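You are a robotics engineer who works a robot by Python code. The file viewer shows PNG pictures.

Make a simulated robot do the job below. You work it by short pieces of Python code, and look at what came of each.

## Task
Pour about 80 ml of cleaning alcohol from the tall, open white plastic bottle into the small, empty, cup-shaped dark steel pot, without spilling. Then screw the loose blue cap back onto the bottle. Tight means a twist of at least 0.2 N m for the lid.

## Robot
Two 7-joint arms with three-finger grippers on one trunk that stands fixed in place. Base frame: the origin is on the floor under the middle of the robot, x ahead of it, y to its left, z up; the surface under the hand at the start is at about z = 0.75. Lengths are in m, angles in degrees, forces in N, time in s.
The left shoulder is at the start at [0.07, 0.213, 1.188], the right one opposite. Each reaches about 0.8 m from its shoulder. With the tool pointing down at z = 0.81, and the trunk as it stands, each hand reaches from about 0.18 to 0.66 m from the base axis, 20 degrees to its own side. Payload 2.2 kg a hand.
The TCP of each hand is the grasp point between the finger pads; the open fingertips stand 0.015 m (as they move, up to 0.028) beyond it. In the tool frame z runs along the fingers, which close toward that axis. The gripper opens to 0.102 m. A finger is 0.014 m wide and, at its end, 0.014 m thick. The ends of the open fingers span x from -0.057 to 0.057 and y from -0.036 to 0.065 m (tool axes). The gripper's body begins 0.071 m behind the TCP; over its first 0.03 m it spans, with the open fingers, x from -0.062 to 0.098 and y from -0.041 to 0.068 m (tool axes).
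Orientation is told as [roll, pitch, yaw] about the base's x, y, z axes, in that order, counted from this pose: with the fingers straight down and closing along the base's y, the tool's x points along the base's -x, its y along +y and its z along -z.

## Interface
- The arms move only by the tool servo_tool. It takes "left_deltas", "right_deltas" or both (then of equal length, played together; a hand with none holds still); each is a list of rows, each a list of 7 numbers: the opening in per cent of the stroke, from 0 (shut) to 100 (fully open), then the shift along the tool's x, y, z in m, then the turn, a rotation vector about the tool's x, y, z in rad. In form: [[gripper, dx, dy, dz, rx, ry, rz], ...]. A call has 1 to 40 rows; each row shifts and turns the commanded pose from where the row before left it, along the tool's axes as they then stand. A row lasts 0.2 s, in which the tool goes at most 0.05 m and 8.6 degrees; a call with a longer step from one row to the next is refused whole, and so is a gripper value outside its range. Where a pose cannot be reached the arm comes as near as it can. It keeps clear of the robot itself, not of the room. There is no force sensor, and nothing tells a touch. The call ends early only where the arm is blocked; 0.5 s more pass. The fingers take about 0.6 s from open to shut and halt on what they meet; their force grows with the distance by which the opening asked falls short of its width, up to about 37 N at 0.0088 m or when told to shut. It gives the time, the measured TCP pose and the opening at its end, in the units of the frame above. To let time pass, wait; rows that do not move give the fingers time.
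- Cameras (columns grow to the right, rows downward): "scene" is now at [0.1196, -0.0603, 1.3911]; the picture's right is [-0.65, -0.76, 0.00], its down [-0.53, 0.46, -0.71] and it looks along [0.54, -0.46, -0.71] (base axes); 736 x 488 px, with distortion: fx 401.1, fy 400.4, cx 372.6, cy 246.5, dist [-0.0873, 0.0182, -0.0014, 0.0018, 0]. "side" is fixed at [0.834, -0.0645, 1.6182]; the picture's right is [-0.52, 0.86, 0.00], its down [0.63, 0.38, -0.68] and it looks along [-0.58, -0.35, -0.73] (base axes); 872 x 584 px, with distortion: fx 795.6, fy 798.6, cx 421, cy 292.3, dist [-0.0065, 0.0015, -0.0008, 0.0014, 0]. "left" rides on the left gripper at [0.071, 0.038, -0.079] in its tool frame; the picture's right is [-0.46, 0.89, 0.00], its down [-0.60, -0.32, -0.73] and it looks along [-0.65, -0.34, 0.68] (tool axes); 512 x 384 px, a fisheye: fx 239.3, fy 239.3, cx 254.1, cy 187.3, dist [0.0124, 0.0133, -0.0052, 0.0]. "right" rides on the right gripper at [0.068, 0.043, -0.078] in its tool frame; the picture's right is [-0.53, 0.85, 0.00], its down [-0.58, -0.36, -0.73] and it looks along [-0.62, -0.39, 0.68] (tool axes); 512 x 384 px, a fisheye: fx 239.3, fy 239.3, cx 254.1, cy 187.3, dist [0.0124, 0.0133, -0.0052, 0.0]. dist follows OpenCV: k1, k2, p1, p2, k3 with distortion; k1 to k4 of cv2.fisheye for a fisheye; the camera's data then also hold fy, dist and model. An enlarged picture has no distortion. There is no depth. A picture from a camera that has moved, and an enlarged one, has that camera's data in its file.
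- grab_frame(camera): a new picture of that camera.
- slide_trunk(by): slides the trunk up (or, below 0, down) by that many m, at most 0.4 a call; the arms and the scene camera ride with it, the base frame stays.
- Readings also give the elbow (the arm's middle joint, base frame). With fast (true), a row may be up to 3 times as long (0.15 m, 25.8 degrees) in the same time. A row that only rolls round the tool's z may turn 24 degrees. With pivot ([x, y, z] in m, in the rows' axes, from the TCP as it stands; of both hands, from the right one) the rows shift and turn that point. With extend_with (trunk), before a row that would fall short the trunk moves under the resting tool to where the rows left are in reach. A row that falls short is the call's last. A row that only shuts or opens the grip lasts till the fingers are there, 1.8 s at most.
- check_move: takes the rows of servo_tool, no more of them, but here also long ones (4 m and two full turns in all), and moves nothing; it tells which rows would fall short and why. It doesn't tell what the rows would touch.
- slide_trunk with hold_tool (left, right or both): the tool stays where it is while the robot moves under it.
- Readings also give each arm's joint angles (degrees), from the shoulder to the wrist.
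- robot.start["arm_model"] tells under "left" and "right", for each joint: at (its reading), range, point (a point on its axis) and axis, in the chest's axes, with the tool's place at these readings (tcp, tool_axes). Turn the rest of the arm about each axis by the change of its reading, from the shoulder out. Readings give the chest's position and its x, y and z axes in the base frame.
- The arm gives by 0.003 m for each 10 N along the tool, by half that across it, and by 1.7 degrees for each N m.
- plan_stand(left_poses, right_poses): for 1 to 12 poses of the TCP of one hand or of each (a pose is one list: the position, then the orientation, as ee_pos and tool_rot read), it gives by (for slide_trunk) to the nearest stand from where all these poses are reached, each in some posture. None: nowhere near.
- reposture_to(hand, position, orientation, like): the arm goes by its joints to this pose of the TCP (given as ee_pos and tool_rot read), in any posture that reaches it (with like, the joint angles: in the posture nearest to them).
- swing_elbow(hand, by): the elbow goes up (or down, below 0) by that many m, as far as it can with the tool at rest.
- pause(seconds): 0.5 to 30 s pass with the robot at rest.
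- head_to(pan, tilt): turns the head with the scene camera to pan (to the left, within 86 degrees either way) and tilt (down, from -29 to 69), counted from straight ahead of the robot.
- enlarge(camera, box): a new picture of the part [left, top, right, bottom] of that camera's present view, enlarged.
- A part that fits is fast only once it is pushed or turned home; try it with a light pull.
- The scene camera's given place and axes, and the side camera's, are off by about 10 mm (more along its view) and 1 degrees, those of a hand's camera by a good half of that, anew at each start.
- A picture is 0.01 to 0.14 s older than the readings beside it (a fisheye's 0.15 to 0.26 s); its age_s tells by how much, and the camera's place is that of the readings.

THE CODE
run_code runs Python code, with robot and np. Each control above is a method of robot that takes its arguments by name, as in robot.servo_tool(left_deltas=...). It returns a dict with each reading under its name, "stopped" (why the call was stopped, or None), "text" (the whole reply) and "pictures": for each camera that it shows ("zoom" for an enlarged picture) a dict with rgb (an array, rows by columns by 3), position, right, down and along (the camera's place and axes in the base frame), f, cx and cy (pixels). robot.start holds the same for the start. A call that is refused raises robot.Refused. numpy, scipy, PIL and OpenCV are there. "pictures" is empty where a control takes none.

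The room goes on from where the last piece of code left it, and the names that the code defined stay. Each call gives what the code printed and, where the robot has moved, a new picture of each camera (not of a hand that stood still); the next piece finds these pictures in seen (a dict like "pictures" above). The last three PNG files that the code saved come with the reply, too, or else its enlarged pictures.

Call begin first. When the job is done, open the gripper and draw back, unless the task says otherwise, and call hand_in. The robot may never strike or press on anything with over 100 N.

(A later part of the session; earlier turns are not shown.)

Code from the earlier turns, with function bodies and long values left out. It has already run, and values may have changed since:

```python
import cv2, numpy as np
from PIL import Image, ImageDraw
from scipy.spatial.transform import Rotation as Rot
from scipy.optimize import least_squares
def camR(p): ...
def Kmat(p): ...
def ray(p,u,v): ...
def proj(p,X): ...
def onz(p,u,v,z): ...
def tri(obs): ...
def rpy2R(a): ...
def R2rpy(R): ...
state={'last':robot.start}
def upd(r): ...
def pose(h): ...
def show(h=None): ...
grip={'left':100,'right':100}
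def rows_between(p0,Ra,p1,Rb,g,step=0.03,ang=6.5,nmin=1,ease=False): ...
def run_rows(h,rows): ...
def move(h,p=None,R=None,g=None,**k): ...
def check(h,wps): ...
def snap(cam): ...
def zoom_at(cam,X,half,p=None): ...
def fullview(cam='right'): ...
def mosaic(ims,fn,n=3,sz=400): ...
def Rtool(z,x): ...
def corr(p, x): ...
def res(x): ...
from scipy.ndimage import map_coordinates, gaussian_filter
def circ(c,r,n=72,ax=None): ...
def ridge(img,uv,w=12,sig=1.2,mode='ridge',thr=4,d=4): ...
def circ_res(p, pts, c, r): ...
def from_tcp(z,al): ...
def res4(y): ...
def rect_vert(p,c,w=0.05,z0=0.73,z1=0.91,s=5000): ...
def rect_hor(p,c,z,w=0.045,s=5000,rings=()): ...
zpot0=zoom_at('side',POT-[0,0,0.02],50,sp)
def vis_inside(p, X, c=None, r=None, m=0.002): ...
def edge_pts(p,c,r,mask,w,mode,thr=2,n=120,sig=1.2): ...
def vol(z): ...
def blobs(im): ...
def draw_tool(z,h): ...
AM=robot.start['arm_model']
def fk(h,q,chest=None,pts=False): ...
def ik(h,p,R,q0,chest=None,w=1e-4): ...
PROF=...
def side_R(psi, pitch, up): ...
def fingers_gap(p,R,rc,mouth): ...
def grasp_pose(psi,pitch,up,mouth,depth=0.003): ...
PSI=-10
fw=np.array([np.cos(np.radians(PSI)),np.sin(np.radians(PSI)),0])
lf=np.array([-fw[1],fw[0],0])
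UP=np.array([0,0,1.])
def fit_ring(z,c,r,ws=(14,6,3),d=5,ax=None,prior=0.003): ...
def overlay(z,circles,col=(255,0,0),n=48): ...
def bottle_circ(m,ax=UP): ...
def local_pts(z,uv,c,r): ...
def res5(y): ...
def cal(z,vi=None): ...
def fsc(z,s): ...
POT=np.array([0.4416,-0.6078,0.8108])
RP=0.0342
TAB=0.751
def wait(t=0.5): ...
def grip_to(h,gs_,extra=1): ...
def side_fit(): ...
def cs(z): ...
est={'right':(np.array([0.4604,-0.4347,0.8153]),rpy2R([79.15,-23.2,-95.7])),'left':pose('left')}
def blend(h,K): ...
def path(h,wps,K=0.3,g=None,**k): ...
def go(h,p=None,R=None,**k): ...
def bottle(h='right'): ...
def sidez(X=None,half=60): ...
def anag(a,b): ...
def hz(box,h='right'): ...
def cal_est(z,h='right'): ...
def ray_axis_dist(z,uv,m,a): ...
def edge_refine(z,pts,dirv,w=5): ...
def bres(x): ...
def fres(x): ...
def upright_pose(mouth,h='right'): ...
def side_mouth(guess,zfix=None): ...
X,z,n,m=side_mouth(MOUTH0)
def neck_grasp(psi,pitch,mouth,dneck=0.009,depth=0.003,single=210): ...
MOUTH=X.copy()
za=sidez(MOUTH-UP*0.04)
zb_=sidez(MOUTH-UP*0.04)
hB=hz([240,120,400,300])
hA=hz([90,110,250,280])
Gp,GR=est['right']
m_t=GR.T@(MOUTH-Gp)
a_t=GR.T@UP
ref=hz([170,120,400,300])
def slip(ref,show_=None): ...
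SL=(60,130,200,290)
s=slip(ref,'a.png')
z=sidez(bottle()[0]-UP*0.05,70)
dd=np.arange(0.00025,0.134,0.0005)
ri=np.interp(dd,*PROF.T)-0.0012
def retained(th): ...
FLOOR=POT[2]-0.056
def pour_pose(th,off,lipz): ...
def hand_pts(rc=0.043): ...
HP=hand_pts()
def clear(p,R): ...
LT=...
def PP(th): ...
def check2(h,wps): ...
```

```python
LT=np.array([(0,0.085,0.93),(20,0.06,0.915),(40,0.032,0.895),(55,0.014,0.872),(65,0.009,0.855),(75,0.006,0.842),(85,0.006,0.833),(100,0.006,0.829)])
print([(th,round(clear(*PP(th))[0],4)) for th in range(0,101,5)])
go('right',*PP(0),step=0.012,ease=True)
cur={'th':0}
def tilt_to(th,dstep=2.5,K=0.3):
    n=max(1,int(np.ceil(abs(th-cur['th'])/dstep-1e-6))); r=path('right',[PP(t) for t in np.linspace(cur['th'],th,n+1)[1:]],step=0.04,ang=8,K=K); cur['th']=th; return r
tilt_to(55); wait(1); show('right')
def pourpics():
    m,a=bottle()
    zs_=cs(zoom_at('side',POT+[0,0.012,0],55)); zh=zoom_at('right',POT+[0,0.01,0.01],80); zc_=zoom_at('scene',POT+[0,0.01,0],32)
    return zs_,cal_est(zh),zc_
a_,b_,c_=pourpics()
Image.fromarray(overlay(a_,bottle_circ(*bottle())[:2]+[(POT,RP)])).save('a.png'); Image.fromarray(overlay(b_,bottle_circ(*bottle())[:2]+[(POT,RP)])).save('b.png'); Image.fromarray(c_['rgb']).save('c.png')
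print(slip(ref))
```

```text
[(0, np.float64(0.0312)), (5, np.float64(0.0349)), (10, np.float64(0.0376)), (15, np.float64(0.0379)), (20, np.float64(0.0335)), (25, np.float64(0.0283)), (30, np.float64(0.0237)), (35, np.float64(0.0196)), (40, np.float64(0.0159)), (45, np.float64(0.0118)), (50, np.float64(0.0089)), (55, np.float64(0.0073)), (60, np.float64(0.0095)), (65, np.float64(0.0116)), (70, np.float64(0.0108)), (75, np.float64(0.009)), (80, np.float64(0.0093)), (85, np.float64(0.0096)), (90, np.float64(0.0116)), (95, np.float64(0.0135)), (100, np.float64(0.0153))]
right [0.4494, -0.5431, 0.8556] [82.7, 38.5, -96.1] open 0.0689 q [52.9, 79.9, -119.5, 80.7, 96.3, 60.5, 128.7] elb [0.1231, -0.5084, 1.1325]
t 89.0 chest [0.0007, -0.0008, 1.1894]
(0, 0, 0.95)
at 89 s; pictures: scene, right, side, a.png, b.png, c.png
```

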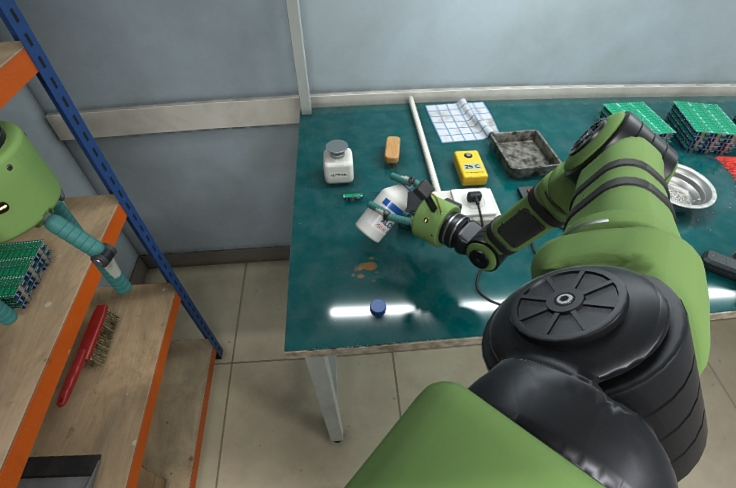

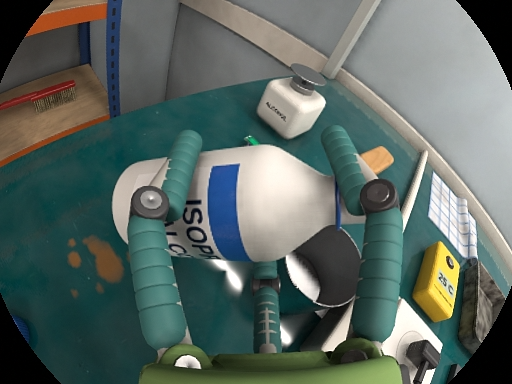

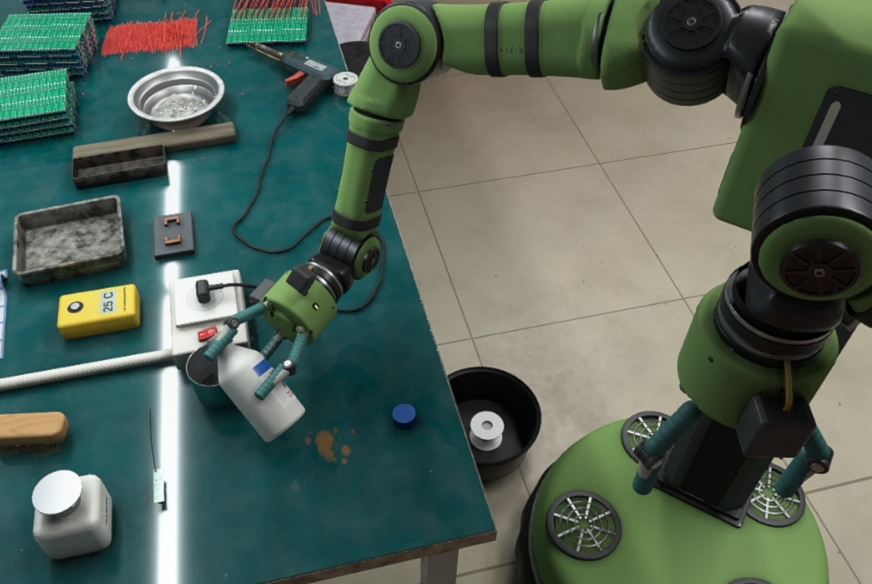

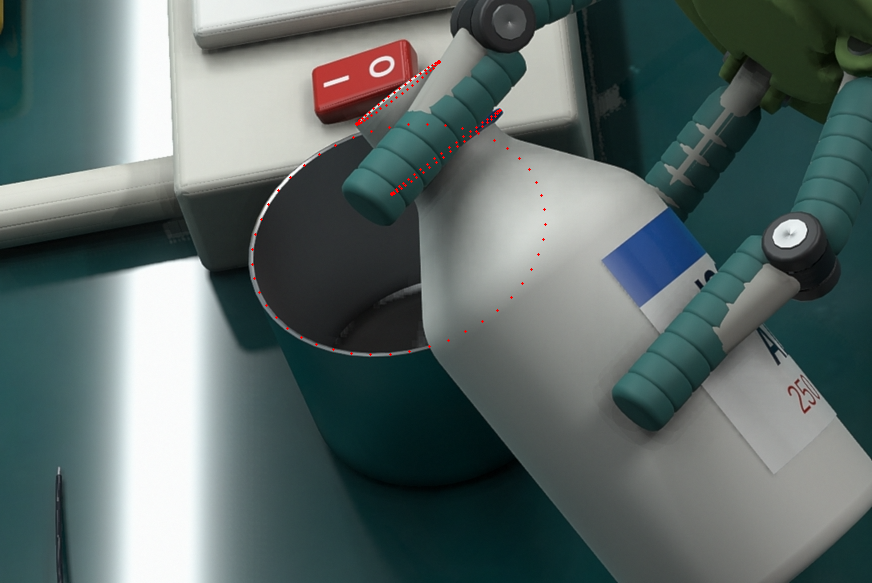

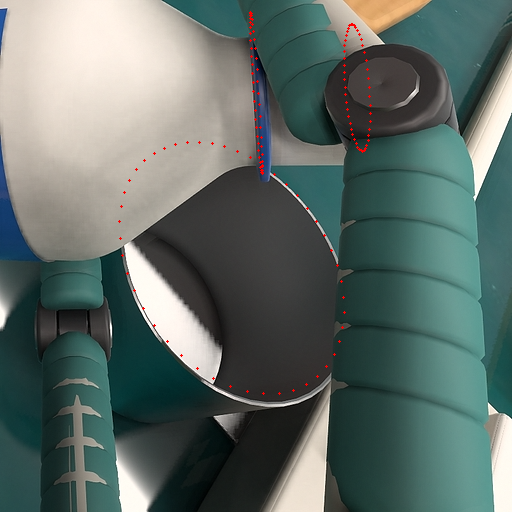

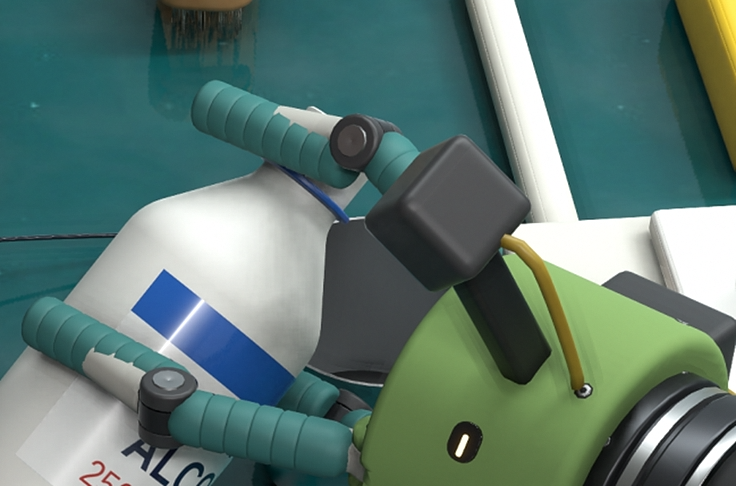

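```python
q0=np.array(state['last']['right_joint angles'])
def ik_elb(h,p,R,q0,ez,chest=None):
    rg=np.array(AM[h]['range'])*1.3
    def f(q):
        a,B,P=fk(h,q,chest,True); return np.r_[(a-p)*5,Rot.from_matrix(B@R.T).as_rotvec(),P[3,2]-ez]
    s=least_squares(f,q0); return s.x,np.linalg.norm(s.fun)
for ez in (1.0,1.04,1.08,1.12,1.16,1.2):
    q,e=ik_elb('right',*PP(92),q0+[0,0,0,0,0,0,35],ez); print(ez,q.round(0),round(e,4),fk('right',q,pts=True)[2][3])
print(state['last']['text'])
```

```text
1.0 [-22.  50.   5.  71.  21.  36. 197.] 0.0 [ 0.0242 -0.4459  1.    ]
1.04 [-20.  62. -15.  71.  51.  43. 180.] 0.0 [ 0.0447 -0.4764  1.04  ]
1.08 [ -0.  73. -54.  71.  77.  57. 172.] 0.0 [ 0.087  -0.4962  1.08  ]
1.12 [  72.   63. -164.   71.  116.   86.  175.] 0.0028 [ 0.2    -0.4784  1.1174]
1.16 [  73.   63. -165.   72.  116.   85.  175.] 0.0408 [ 0.2006 -0.4792  1.1212]
1.2 [  75.   63. -166.   73.  116.   85.  174.] 0.0788 [ 0.2011 -0.4799  1.125 ]
clock: 89.0
left_ee_pos: [0.4565, -0.0521, 1.1161]
left_tool_rot: [-0.1, 0.0, 0.1]
left_opening: 0.1
left_joint angles: [93.7, 0.8, -66.8, 77.5, 88.6, -113.4, 77.2]
left_elbow: [0.3738, 0.1935, 1.22]
right_ee_pos: [0.4494, -0.5431, 0.8556]
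right_tool_rot: [82.7, 38.5, -96.1]
right_opening: 0.0689
right_joint angles: [52.9, 79.9, -119.5, 80.7, 96.3, 60.5, 128.7]
right_elbow: [0.1231, -0.5084, 1.1325]
trunk travel left (down, up): [-0.725, 0.215]
chest position: [0.0007, -0.0008, 1.1894]
chest axes: [[1.0, 0.0, -0.0002], [0.0, 1.0, 0.0002], [0.0002, -0.0002, 1.0]]
head pan, tilt: [-50.0, 50.0]
at 89 s; pictures: none, as the robot has not moved
```

```python
GR0=GR.copy()
def set_psi(psi):
    global fw,lf,GR
    fw=np.array([np.cos(np.radians(psi)),np.sin(np.radians(psi)),0]); lf=np.array([-fw[1],fw[0],0]); GR=Rot.from_euler('z',psi-PSI,degrees=True).as_matrix()@GR0
for psi in (-10,-20,-25,-30):
    set_psi(psi); q=q0.copy()
    for th in (55,75,92,98): 
        q,e=ik('right',*PP(th),q)
    print(psi,q.round(0),e,np.round(clear(*PP(90)),4))
set_psi(-10)
```

```text
-10 [ 24.  76. -88.  74.  90.  65. 172.] 0.044686643244930775 [0.0116 0.0316 0.0181]
-20 [  47.   74. -116.   77.  108.   70.  166.] 7.111167346828737e-06 [0.0115 0.0316 0.027 ]
-25 [  47.   73. -115.   80.  115.   71.  160.] 6.913388710736075e-06 [0.0115 0.0316 0.0311]
-30 [  47.   72. -113.   81.  121.   72.  155.] 6.667593797650394e-06 [0.0116 0.0316 0.0356]
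at 89 s; pictures: none, as the robot has not moved
```

```python
wps=[]
for psi in np.linspace(-10,-27,9)[1:]:
    set_psi(psi); wps.append(PP(55))
path('right',wps,step=0.04,ang=8)
tilt_to(72,dstep=1.7); wait(1); show('right')
def report(extra=[]):
    a_,b_,c_=pourpics()
    Image.fromarray(overlay(a_,[(POT,RP)]+extra)).save('a.png'); Image.fromarray(cv2.resize(overlay(b_,[(POT,RP)]+extra),None,fx=1.6,fy=1.6,interpolation=cv2.INTER_CUBIC)).save('b.png')
    p,R=pose('right'); print('tilt read',np.degrees(np.arccos((R@a_t)[2])).round(2),'slip',slip(ref)); return a_,b_,c_
pp72=report(bottle_circ(*bottle())[:1])
```

```text
right [0.466, -0.5516, 0.8465] [84.9, 55.5, -111.7] open 0.0689 q [52.1, 74.4, -117.8, 83.9, 120.1, 66.9, 129.8] elb [0.1423, -0.4967, 1.1105]
t 94.6 chest [0.0004, 0.0003, 1.1858]
tilt read 71.91 slip (0, 0, 0.94)
at 95 s; pictures: scene, right, side, a.png, b.png
```

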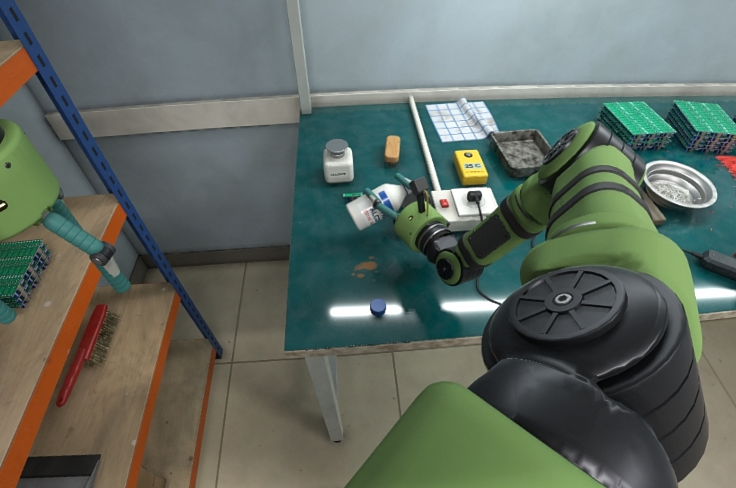

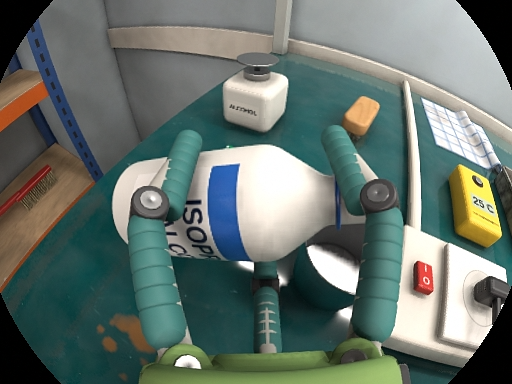

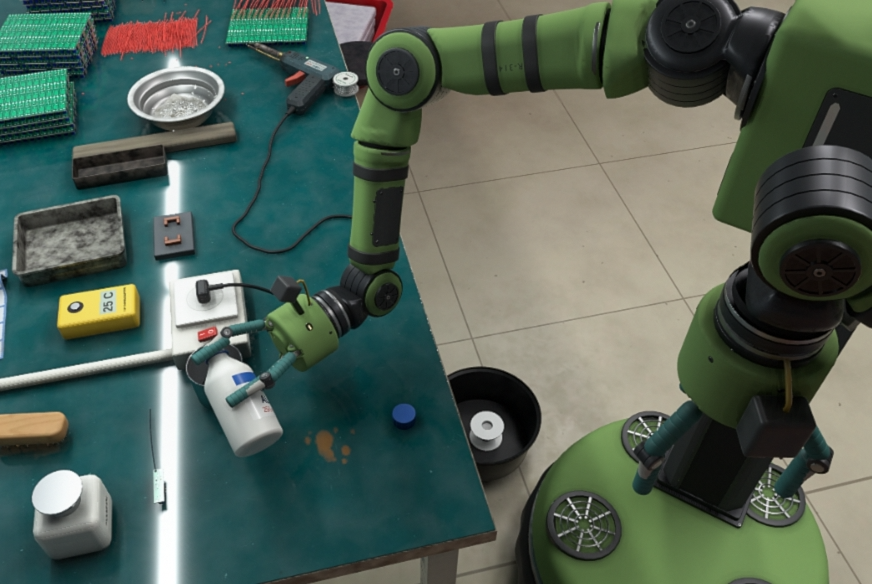

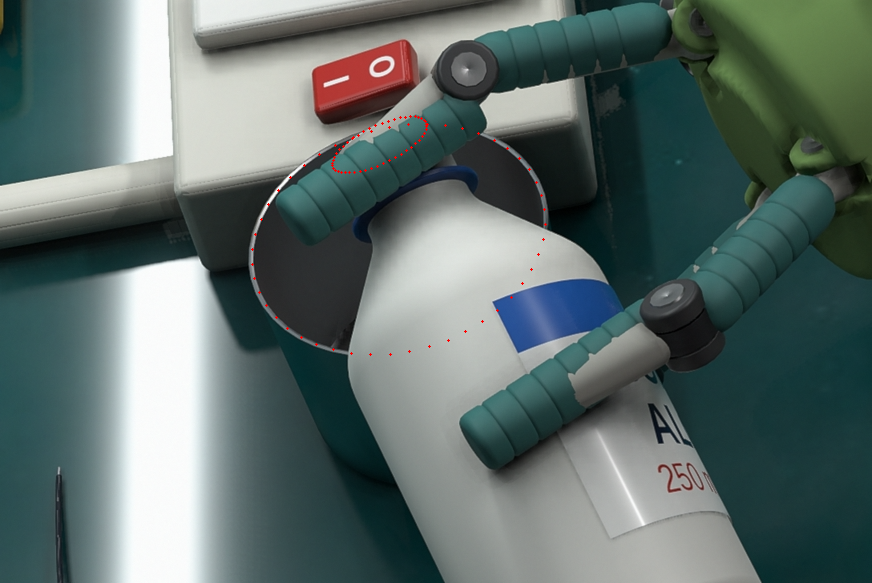

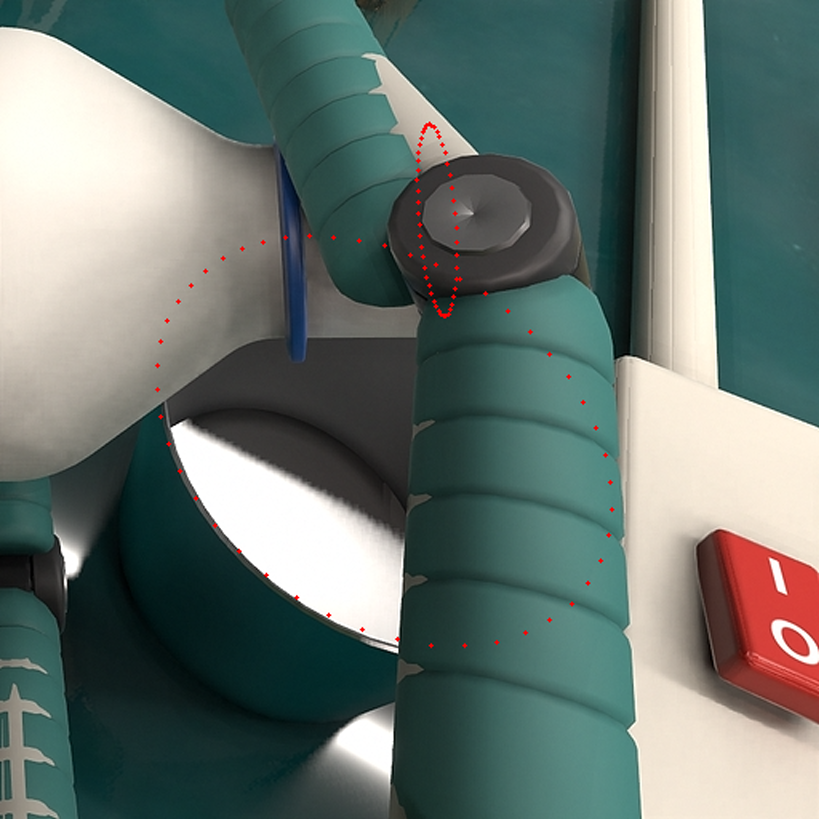

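```python
tilt_to(79,dstep=1.0,K=0.15); wait(1.5); show('right')
pp79=report()
```

```text
right [0.4664, -0.5537, 0.846] [85.7, 62.4, -111.1] open 0.0689 q [50.7, 73.6, -116.8, 82.3, 119.2, 67.6, 137.8] elb [0.149, -0.4949, 1.1072]
t 98.2 chest [0.0004, 0.0003, 1.1858]
tilt read 78.81 slip (0, 0, 0.93)
at 98 s; pictures: scene, right, side, a.png, b.png
```

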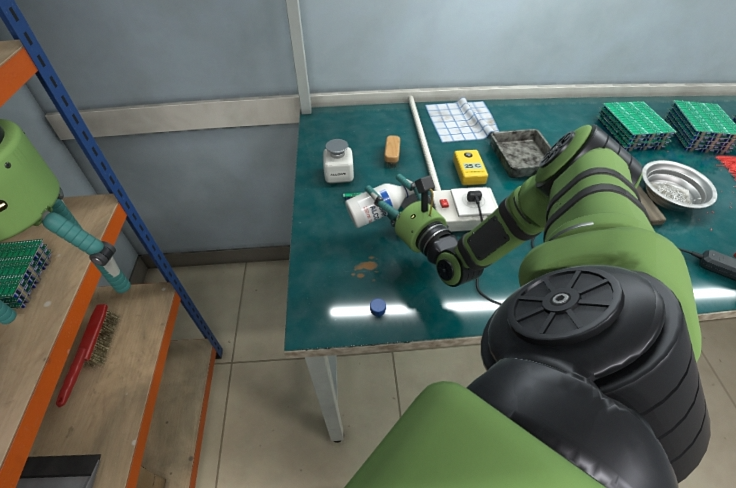

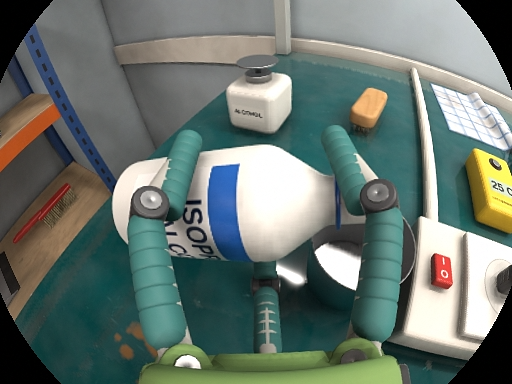

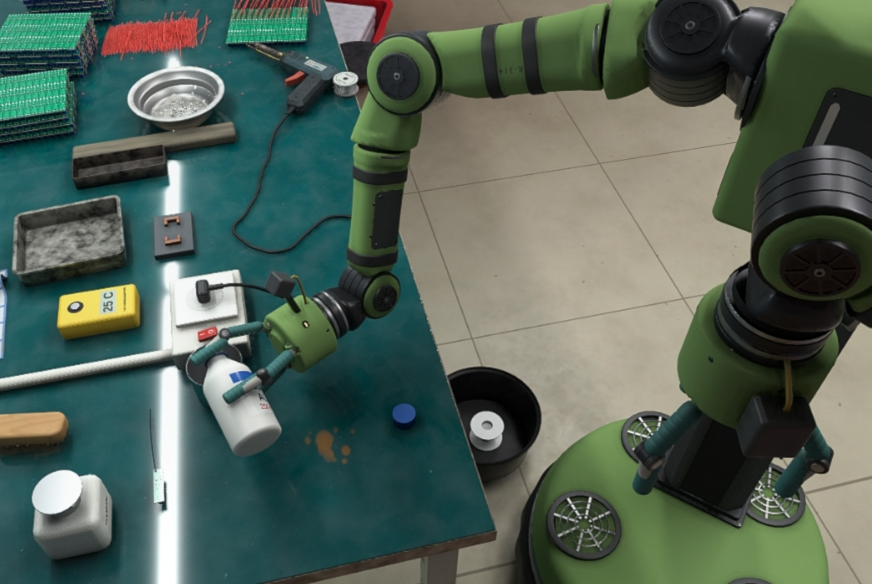

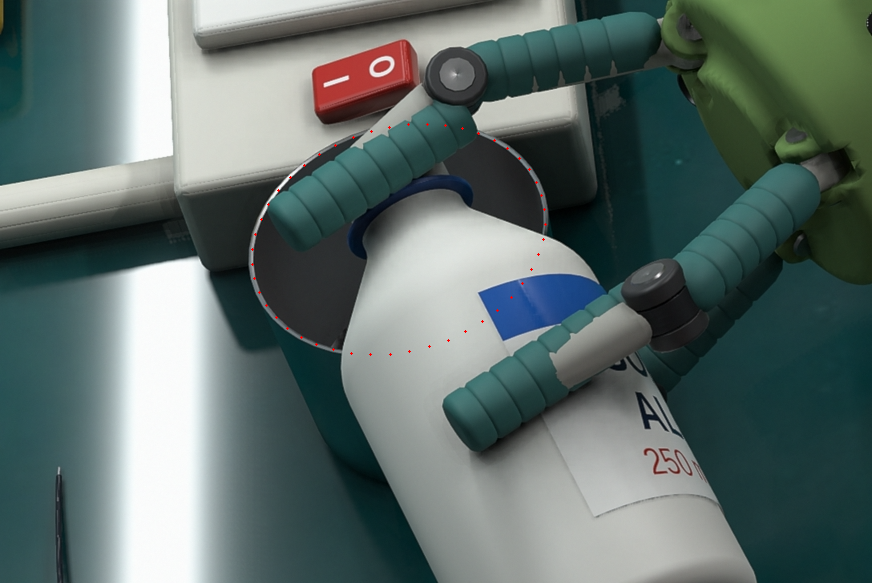

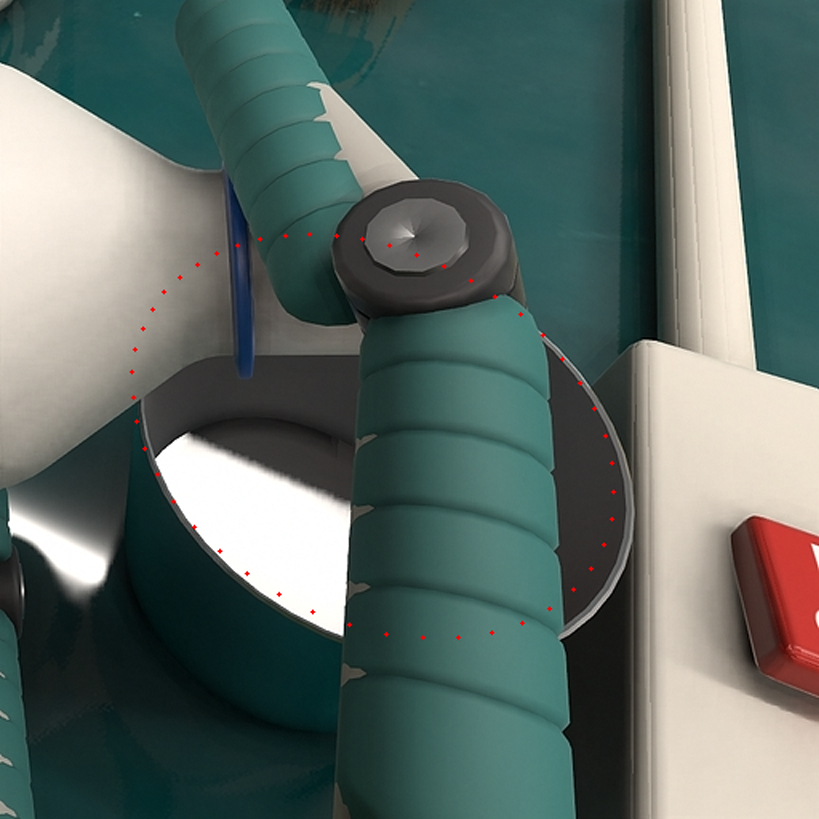

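```python
POTBOX=[290,180,450,340]
tilt_to(85,dstep=0.75,K=0.15)
ims=[hz(POTBOX)]
for i in range(3): wait(1.0); ims.append(hz(POTBOX)); print(state['last']['clock'])
show('right'); pp85=report()
mosaic([i['rgb'] for i in ims],'c.png',n=2,sz=512)
```

```text
101.8
103.5
105.3
right [0.4668, -0.5533, 0.8463] [87.3, 68.3, -109.5] open 0.0689 q [49.5, 73.3, -115.9, 81.6, 118.4, 68.7, 144.2] elb [0.1489, -0.4927, 1.1033]
t 105.3 chest [0.0004, 0.0003, 1.1859]
tilt read 84.75 slip (0, 0, 0.92)
at 110 s; pictures: scene, right, side, a.png, b.png, c.png
```

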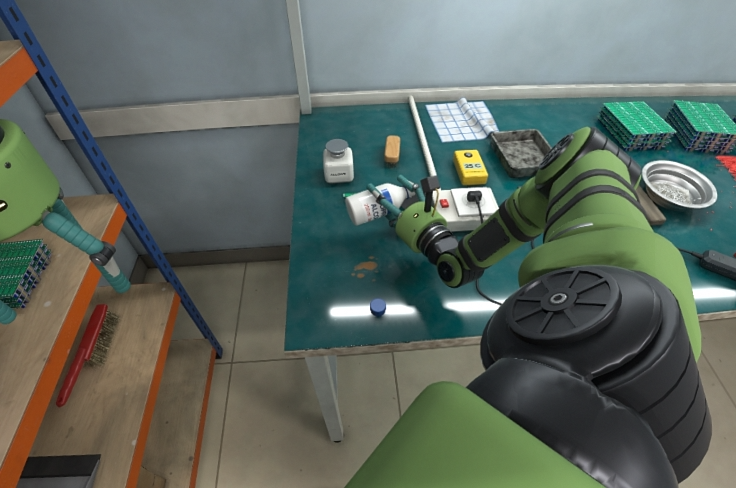

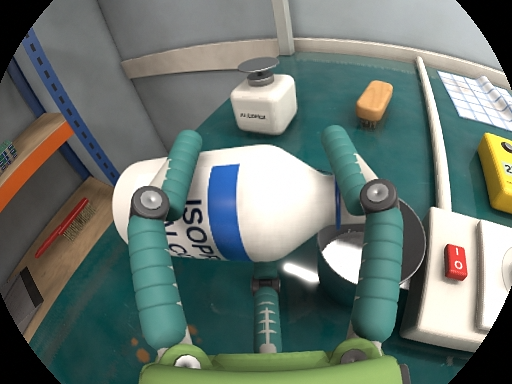

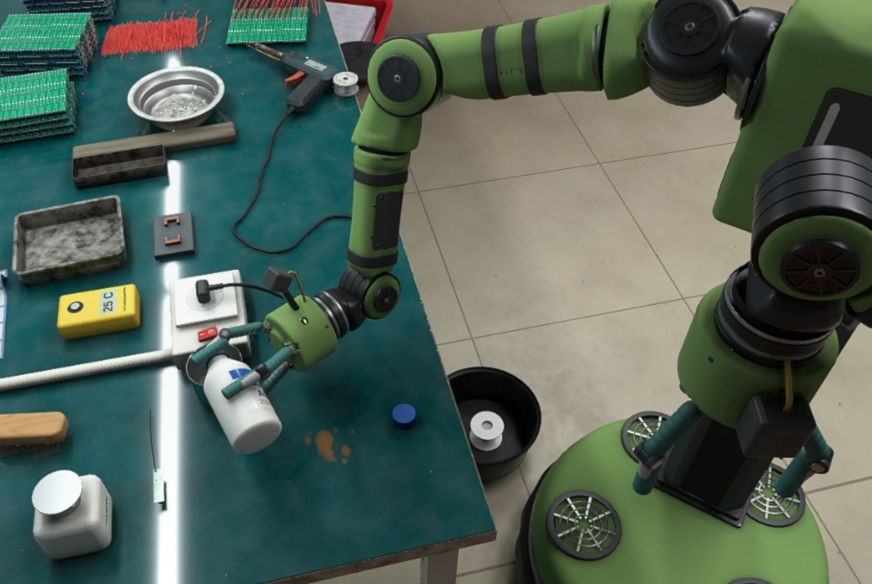

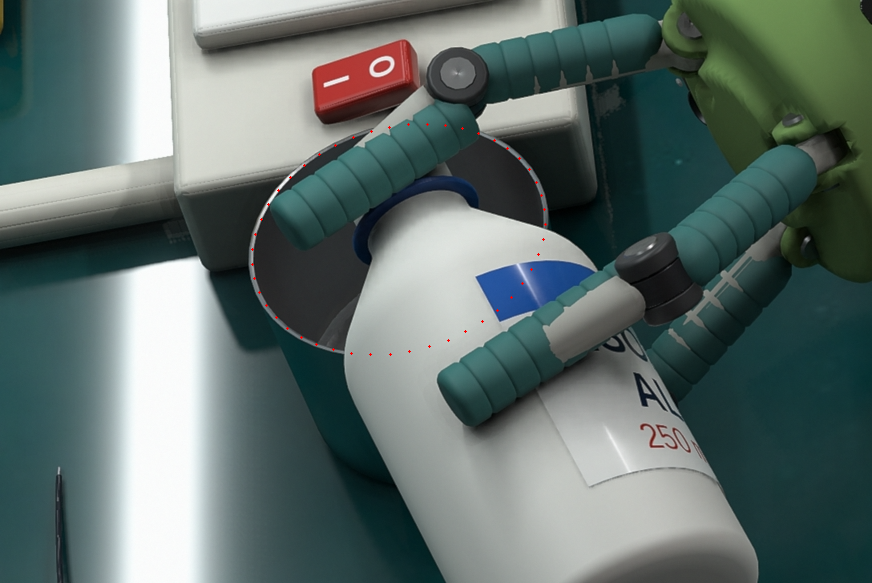

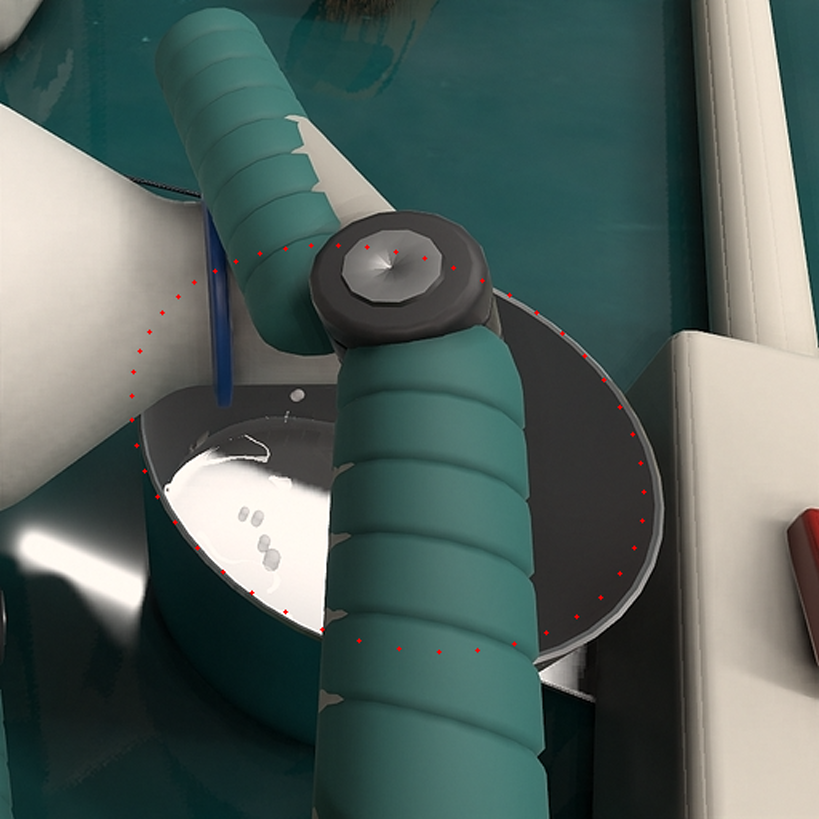

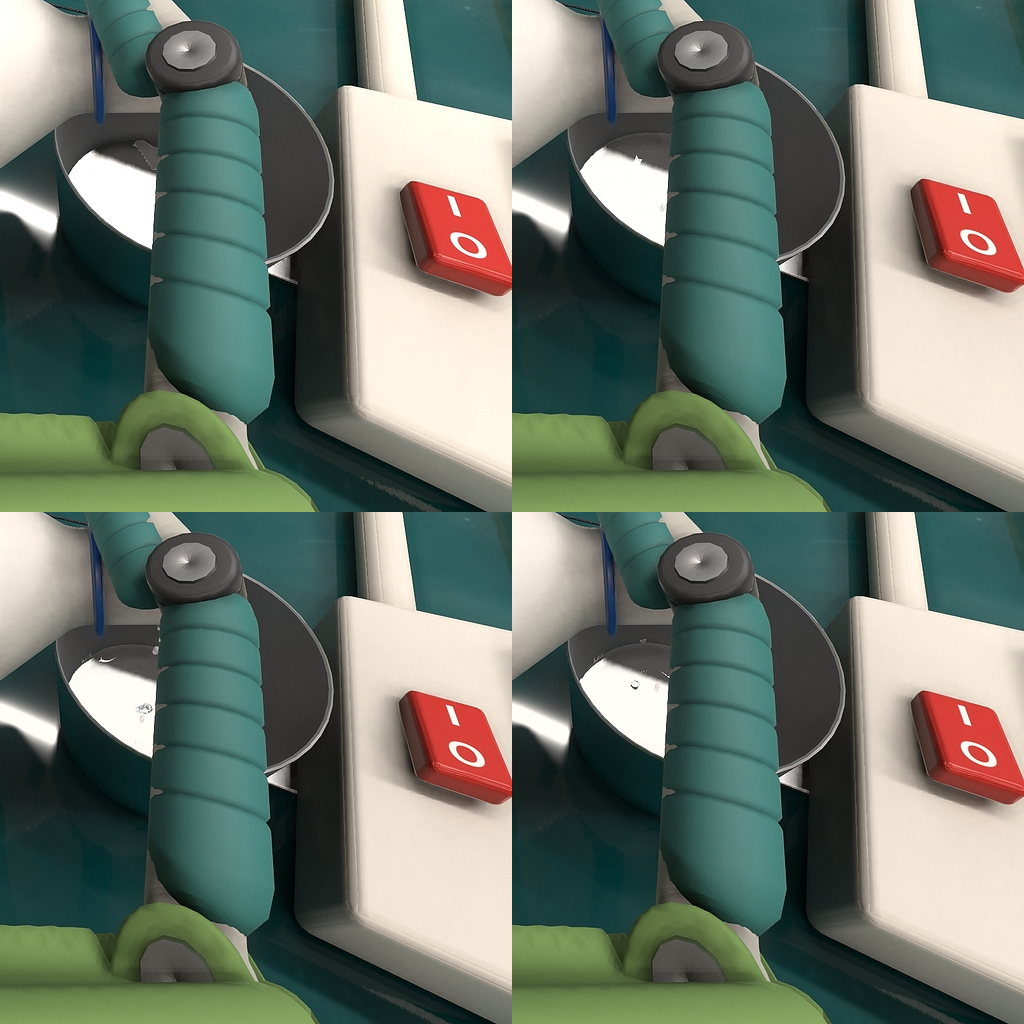

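```python
LT=np.array([(0,0.085,0.93),(20,0.06,0.915),(40,0.032,0.895),(55,0.014,0.872),(65,0.007,0.856),(75,0.003,0.844),(85,0.002,0.834),(100,0.002,0.829)])
print([(th,round(float(clear(*PP(th))[0]),4)) for th in range(60,101,5)])
tilt_to(88,dstep=0.75,K=0); t0=state['last']['clock']
wait(3); ims=[hz(POTBOX)]; wait(3); ims.append(hz(POTBOX)); p,R=pose('right'); print('tilt read',np.degrees(np.arccos((R@a_t)[2])).round(2),state['last']['clock']-t0)
tilt_to(72,dstep=2,K=0); wait(3); show('right')
pp=report(); mosaic([i['rgb'] for i in ims],'c.png',n=2,sz=512)
```

```text
[(60, 0.0087), (65, 0.0098), (70, 0.01), (75, 0.0084), (80, 0.0081), (85, 0.0075), (90, 0.0098), (95, 0.0118), (100, 0.0136)]
tilt read 87.9 7.0
right [0.4665, -0.5546, 0.8473] [84.3, 55.7, -112.1] open 0.0689 q [50.6, 75.1, -115.2, 84.0, 119.4, 65.5, 129.8] elb [0.1402, -0.4985, 1.1143]
t 128.5 chest [0.0003, 0.0004, 1.1859]
tilt read 72.08 slip (0, 0, 0.94)
at 128 s; pictures: scene, right, side, a.png, b.png, c.png
```

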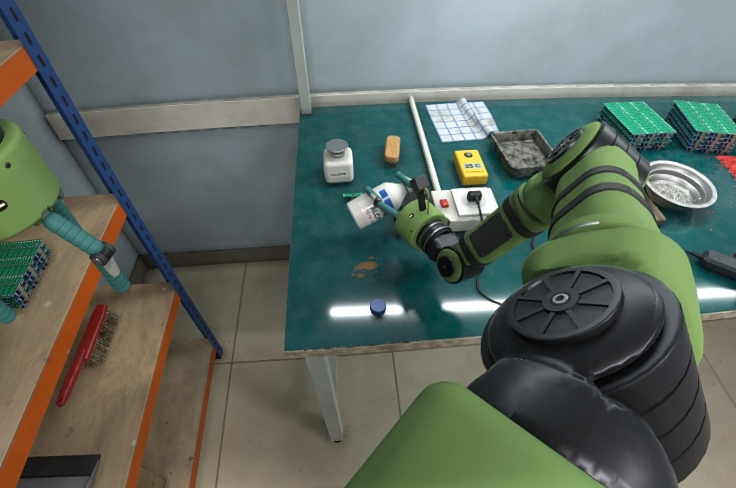

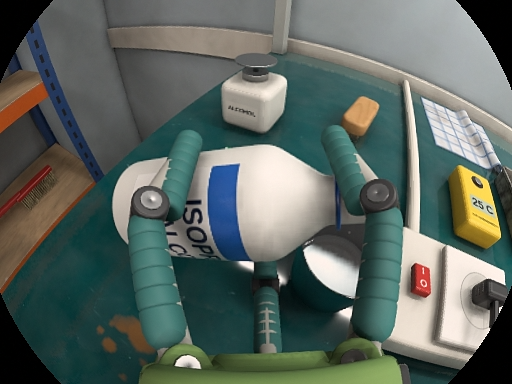

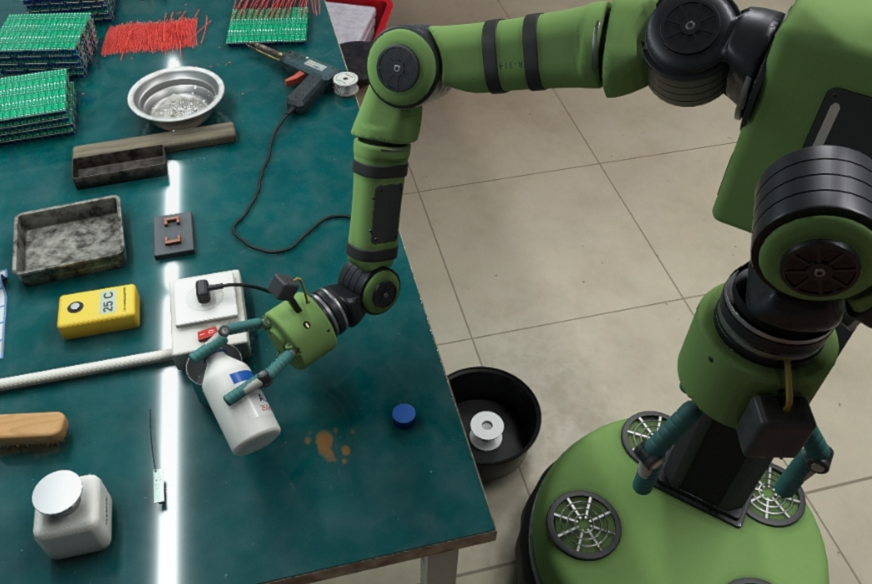

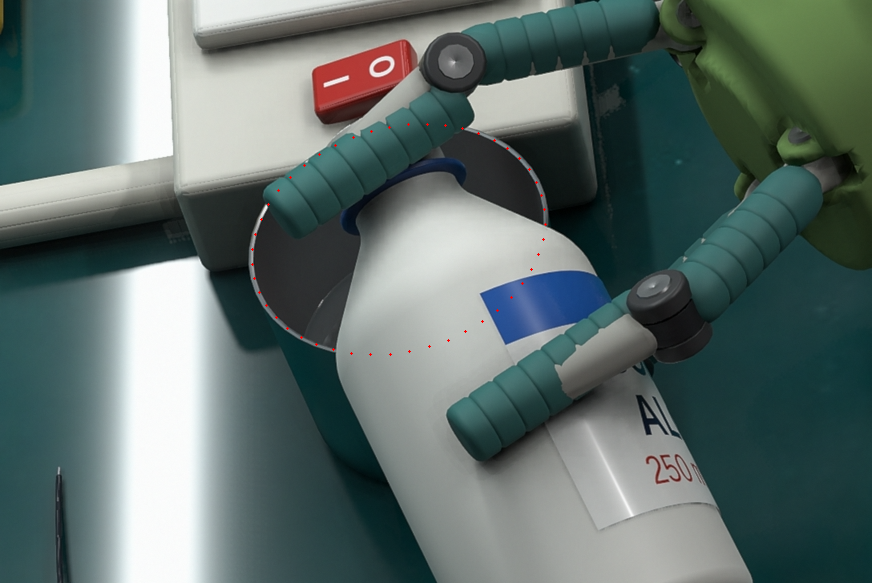

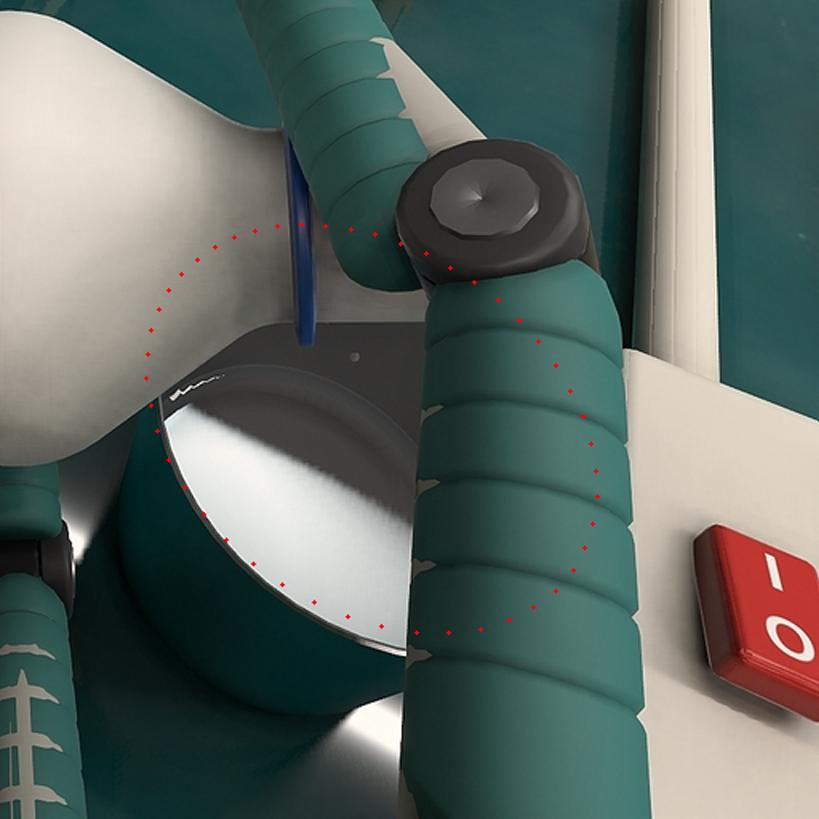

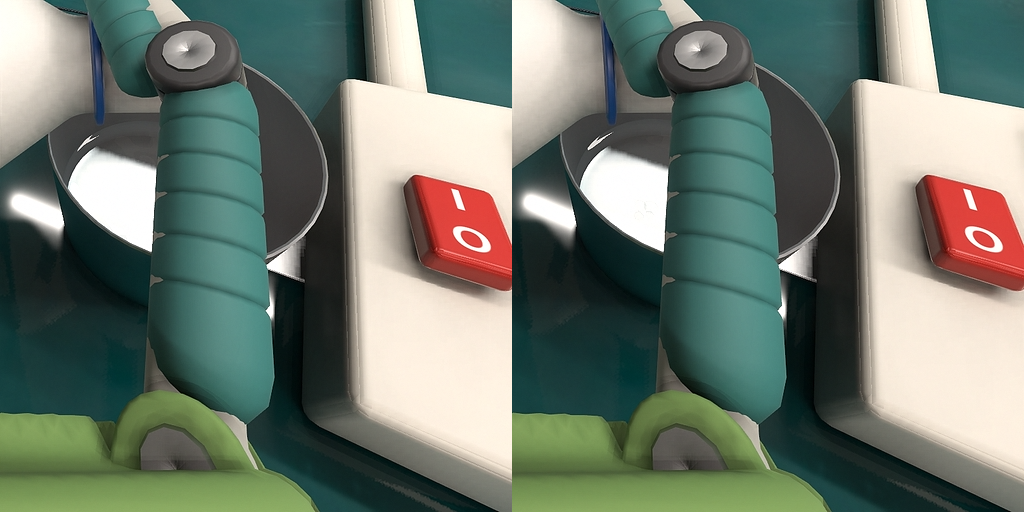

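```python
tilt_to(55,dstep=2.5,K=0); wait(2); tilt_to(30,dstep=2.5,K=0)
p,R=est['right']; go('right',p-fw*0.03+lf*0.02+UP*0.005,step=0.008,K=0.2); wait(2); show('right')
def rin(z): return 0.030+0.0036*(z-FLOOR)/0.056
def unwrap(z,c,az0,span=75,s=8000,gain=2.5):
    zz=np.arange(c[2]+0.003,c[2]-0.062,-1/s); az=np.radians(az0+np.linspace(span,-span,600)); A,Z=np.meshgrid(az,zz); r=rin(Z-c[2]+POT[2])
    X=np.c_[(c[0]+r*np.cos(A)).ravel(),(c[1]+r*np.sin(A)).ravel(),Z.ravel()]
    uv=proj(z,X).reshape(*A.shape,2).astype(np.float32); im=cv2.remap(z['rgb'],uv[...,0],uv[...,1],cv2.INTER_CUBIC)
    raw=im.copy(); im=np.clip((im.astype(float)-25)*gain,0,255).astype(np.uint8)
    for dp in np.arange(0,0.061,0.005):
        r_=int(round((0.003+dp)*s)); cv2.line(im,(0,r_),(25,r_),(255,255,0),1); cv2.line(im,(290,r_),(296,r_),(255,255,0),1); cv2.putText(im,'%d mm %.0f ml'%(round(dp*1000),vol2(dp)),(27,r_+4),0,0.4,(255,255,0),1)
    return im,raw,c[2]-zz
def vol2(dp):
    h=0.056-dp; r0=0.030; r=r0+0.0036*h/0.056; return 1e6*np.pi*h*(r0*r0+r0*r+r*r)/3
def level_view(z,ws=(16,8,4,3)):
    c,pts,m=fit_ring(z,POT,RP,ws=ws,prior=0.01); d=c-z['position']; print('rim',c,len(pts),round(m,2))
    return (c,)+unwrap(z,c,np.degrees(np.arctan2(d[1],d[0])))
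zs1=cs(zoom_at('side',POT-[0,0,0.02],50)); zh1=cal_est(zoom_at('right',POT-[0,0,0.01],50))
L0=level_view(cs(zpot0)); L1=level_view(zs1); L2=level_view(zh1)
Image.fromarray(np.hstack([L0[1],L1[1],L2[1]])).save('a.png'); Image.fromarray(zs1['rgb']).save('b.png'); Image.fromarray(overlay(zh1,[(L2[0],RP)])).save('c.png')
```

```text
right [0.462, -0.4971, 0.874] [81.1, 13.7, -114.1] open 0.0689 q [59.6, 79.9, -117.7, 105.3, 134.2, 67.1, 67.2] elb [0.129, -0.5065, 1.1366]
t 138.4 chest [0.0004, -0.0009, 1.1862]
rim [ 0.4435 -0.6051  0.8151] 56 0.24
rim [ 0.4434 -0.6053  0.8147] 50 0.25
rim [ 0.4397 -0.6059  0.8126] 26 0.54
Traceback (most recent call last):
  File "code40", line 20, in <module>
    Image.fromarray(np.hstack([L0[1],L1[1],L2[1]])).save('a.png'); Image.fromarray(zs1['rgb']).save('b.png'); Image.fromarray(overlay(zh1,[(L2[0],RP)])).save('c.png')
                    ~~~~~~~~~^^^^^^^^^^^^^^^^^^^^^
ValueError: all the input array dimensions except for the concatenation axis must match exactly, but along dimension 0, the array at index 0 has size 520 and the array at index 1 has size 521
at 138 s; pictures: scene, right, side, 242_zoom.png, 244_zoom.png
```

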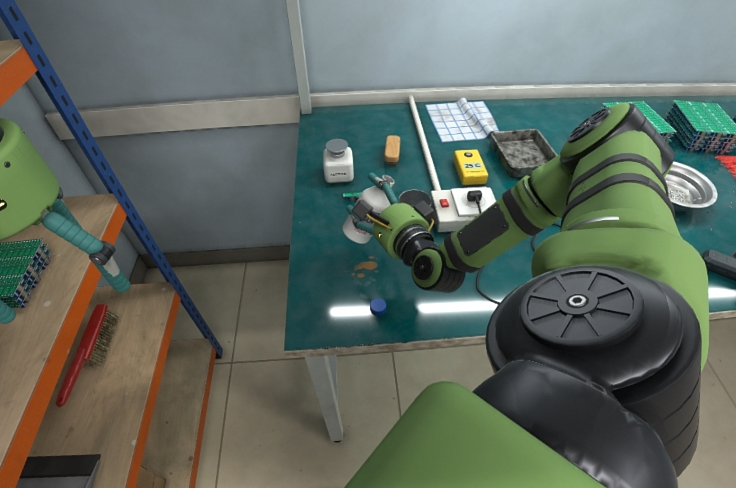

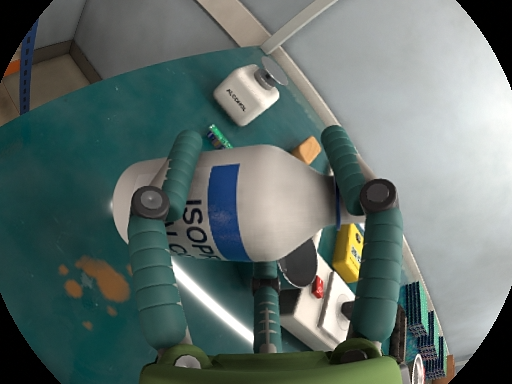

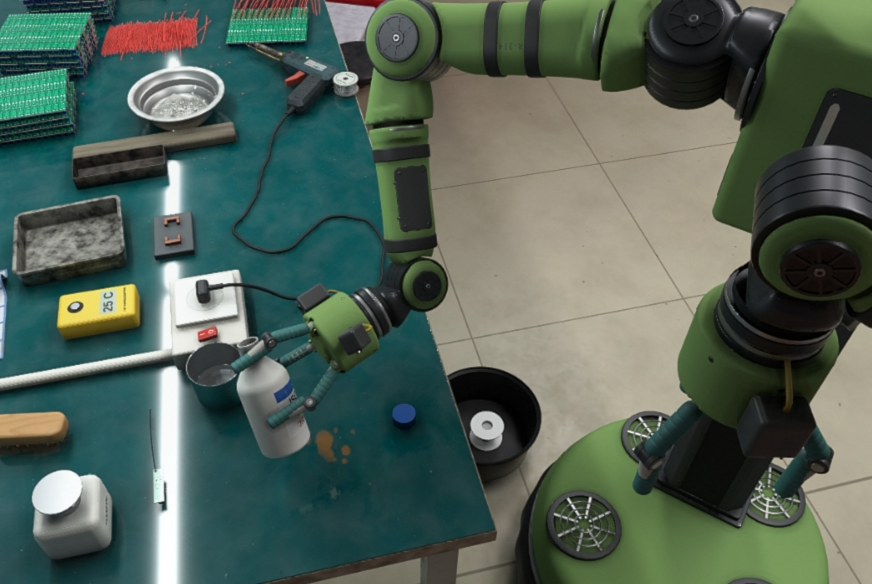

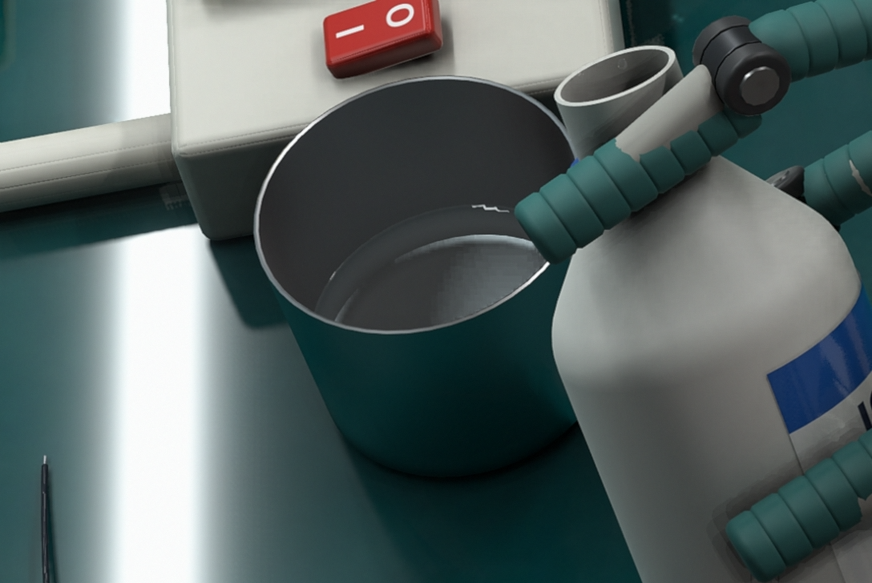

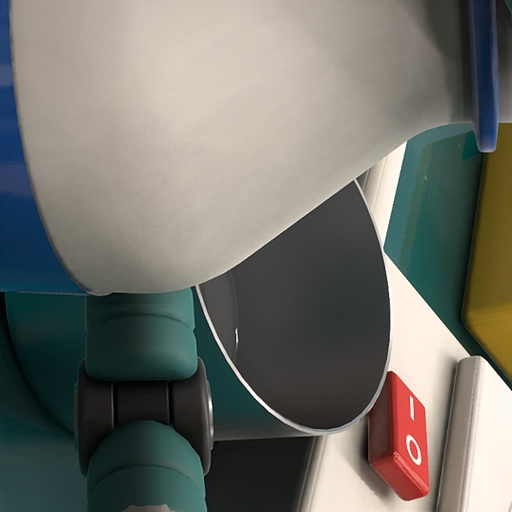

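```python
Image.fromarray(np.hstack([L0[1][:520],L1[1][:520],L2[1][:520]])).save('a.png')
def prof(L,c0=150,c1=300):
    g=L[2].astype(float).mean(2)[:,c0:c1].mean(1); d=np.gradient(gaussian_filter(g,1.5)); dp=L[3]
    from scipy.signal import find_peaks
    i,_=find_peaks(abs(d),height=0.25); return [(round(dp[k]*1000,1),round(d[k],2)) for k in i if dp[k]>0.008]
print(prof(L0)); print(prof(L1))
```

```text
[(np.float64(52.1), np.float64(-0.27)), (np.float64(53.4), np.float64(-0.53)), (np.float64(53.9), np.float64(-0.52)), (np.float64(55.0), np.float64(-0.65)), (np.float64(55.8), np.float64(-0.95)), (np.float64(56.5), np.float64(5.29)), (np.float64(58.1), np.float64(-1.62)), (np.float64(60.8), np.float64(0.57))]
[(np.float64(41.6), np.float64(1.78)), (np.float64(42.4), np.float64(-0.77)), (np.float64(43.4), np.float64(0.5)), (np.float64(50.5), np.float64(-0.3)), (np.float64(51.4), np.float64(-0.35)), (np.float64(52.3), np.float64(2.06)), (np.float64(53.8), np.float64(-0.87))]
at 138 s; pictures: a.png
```

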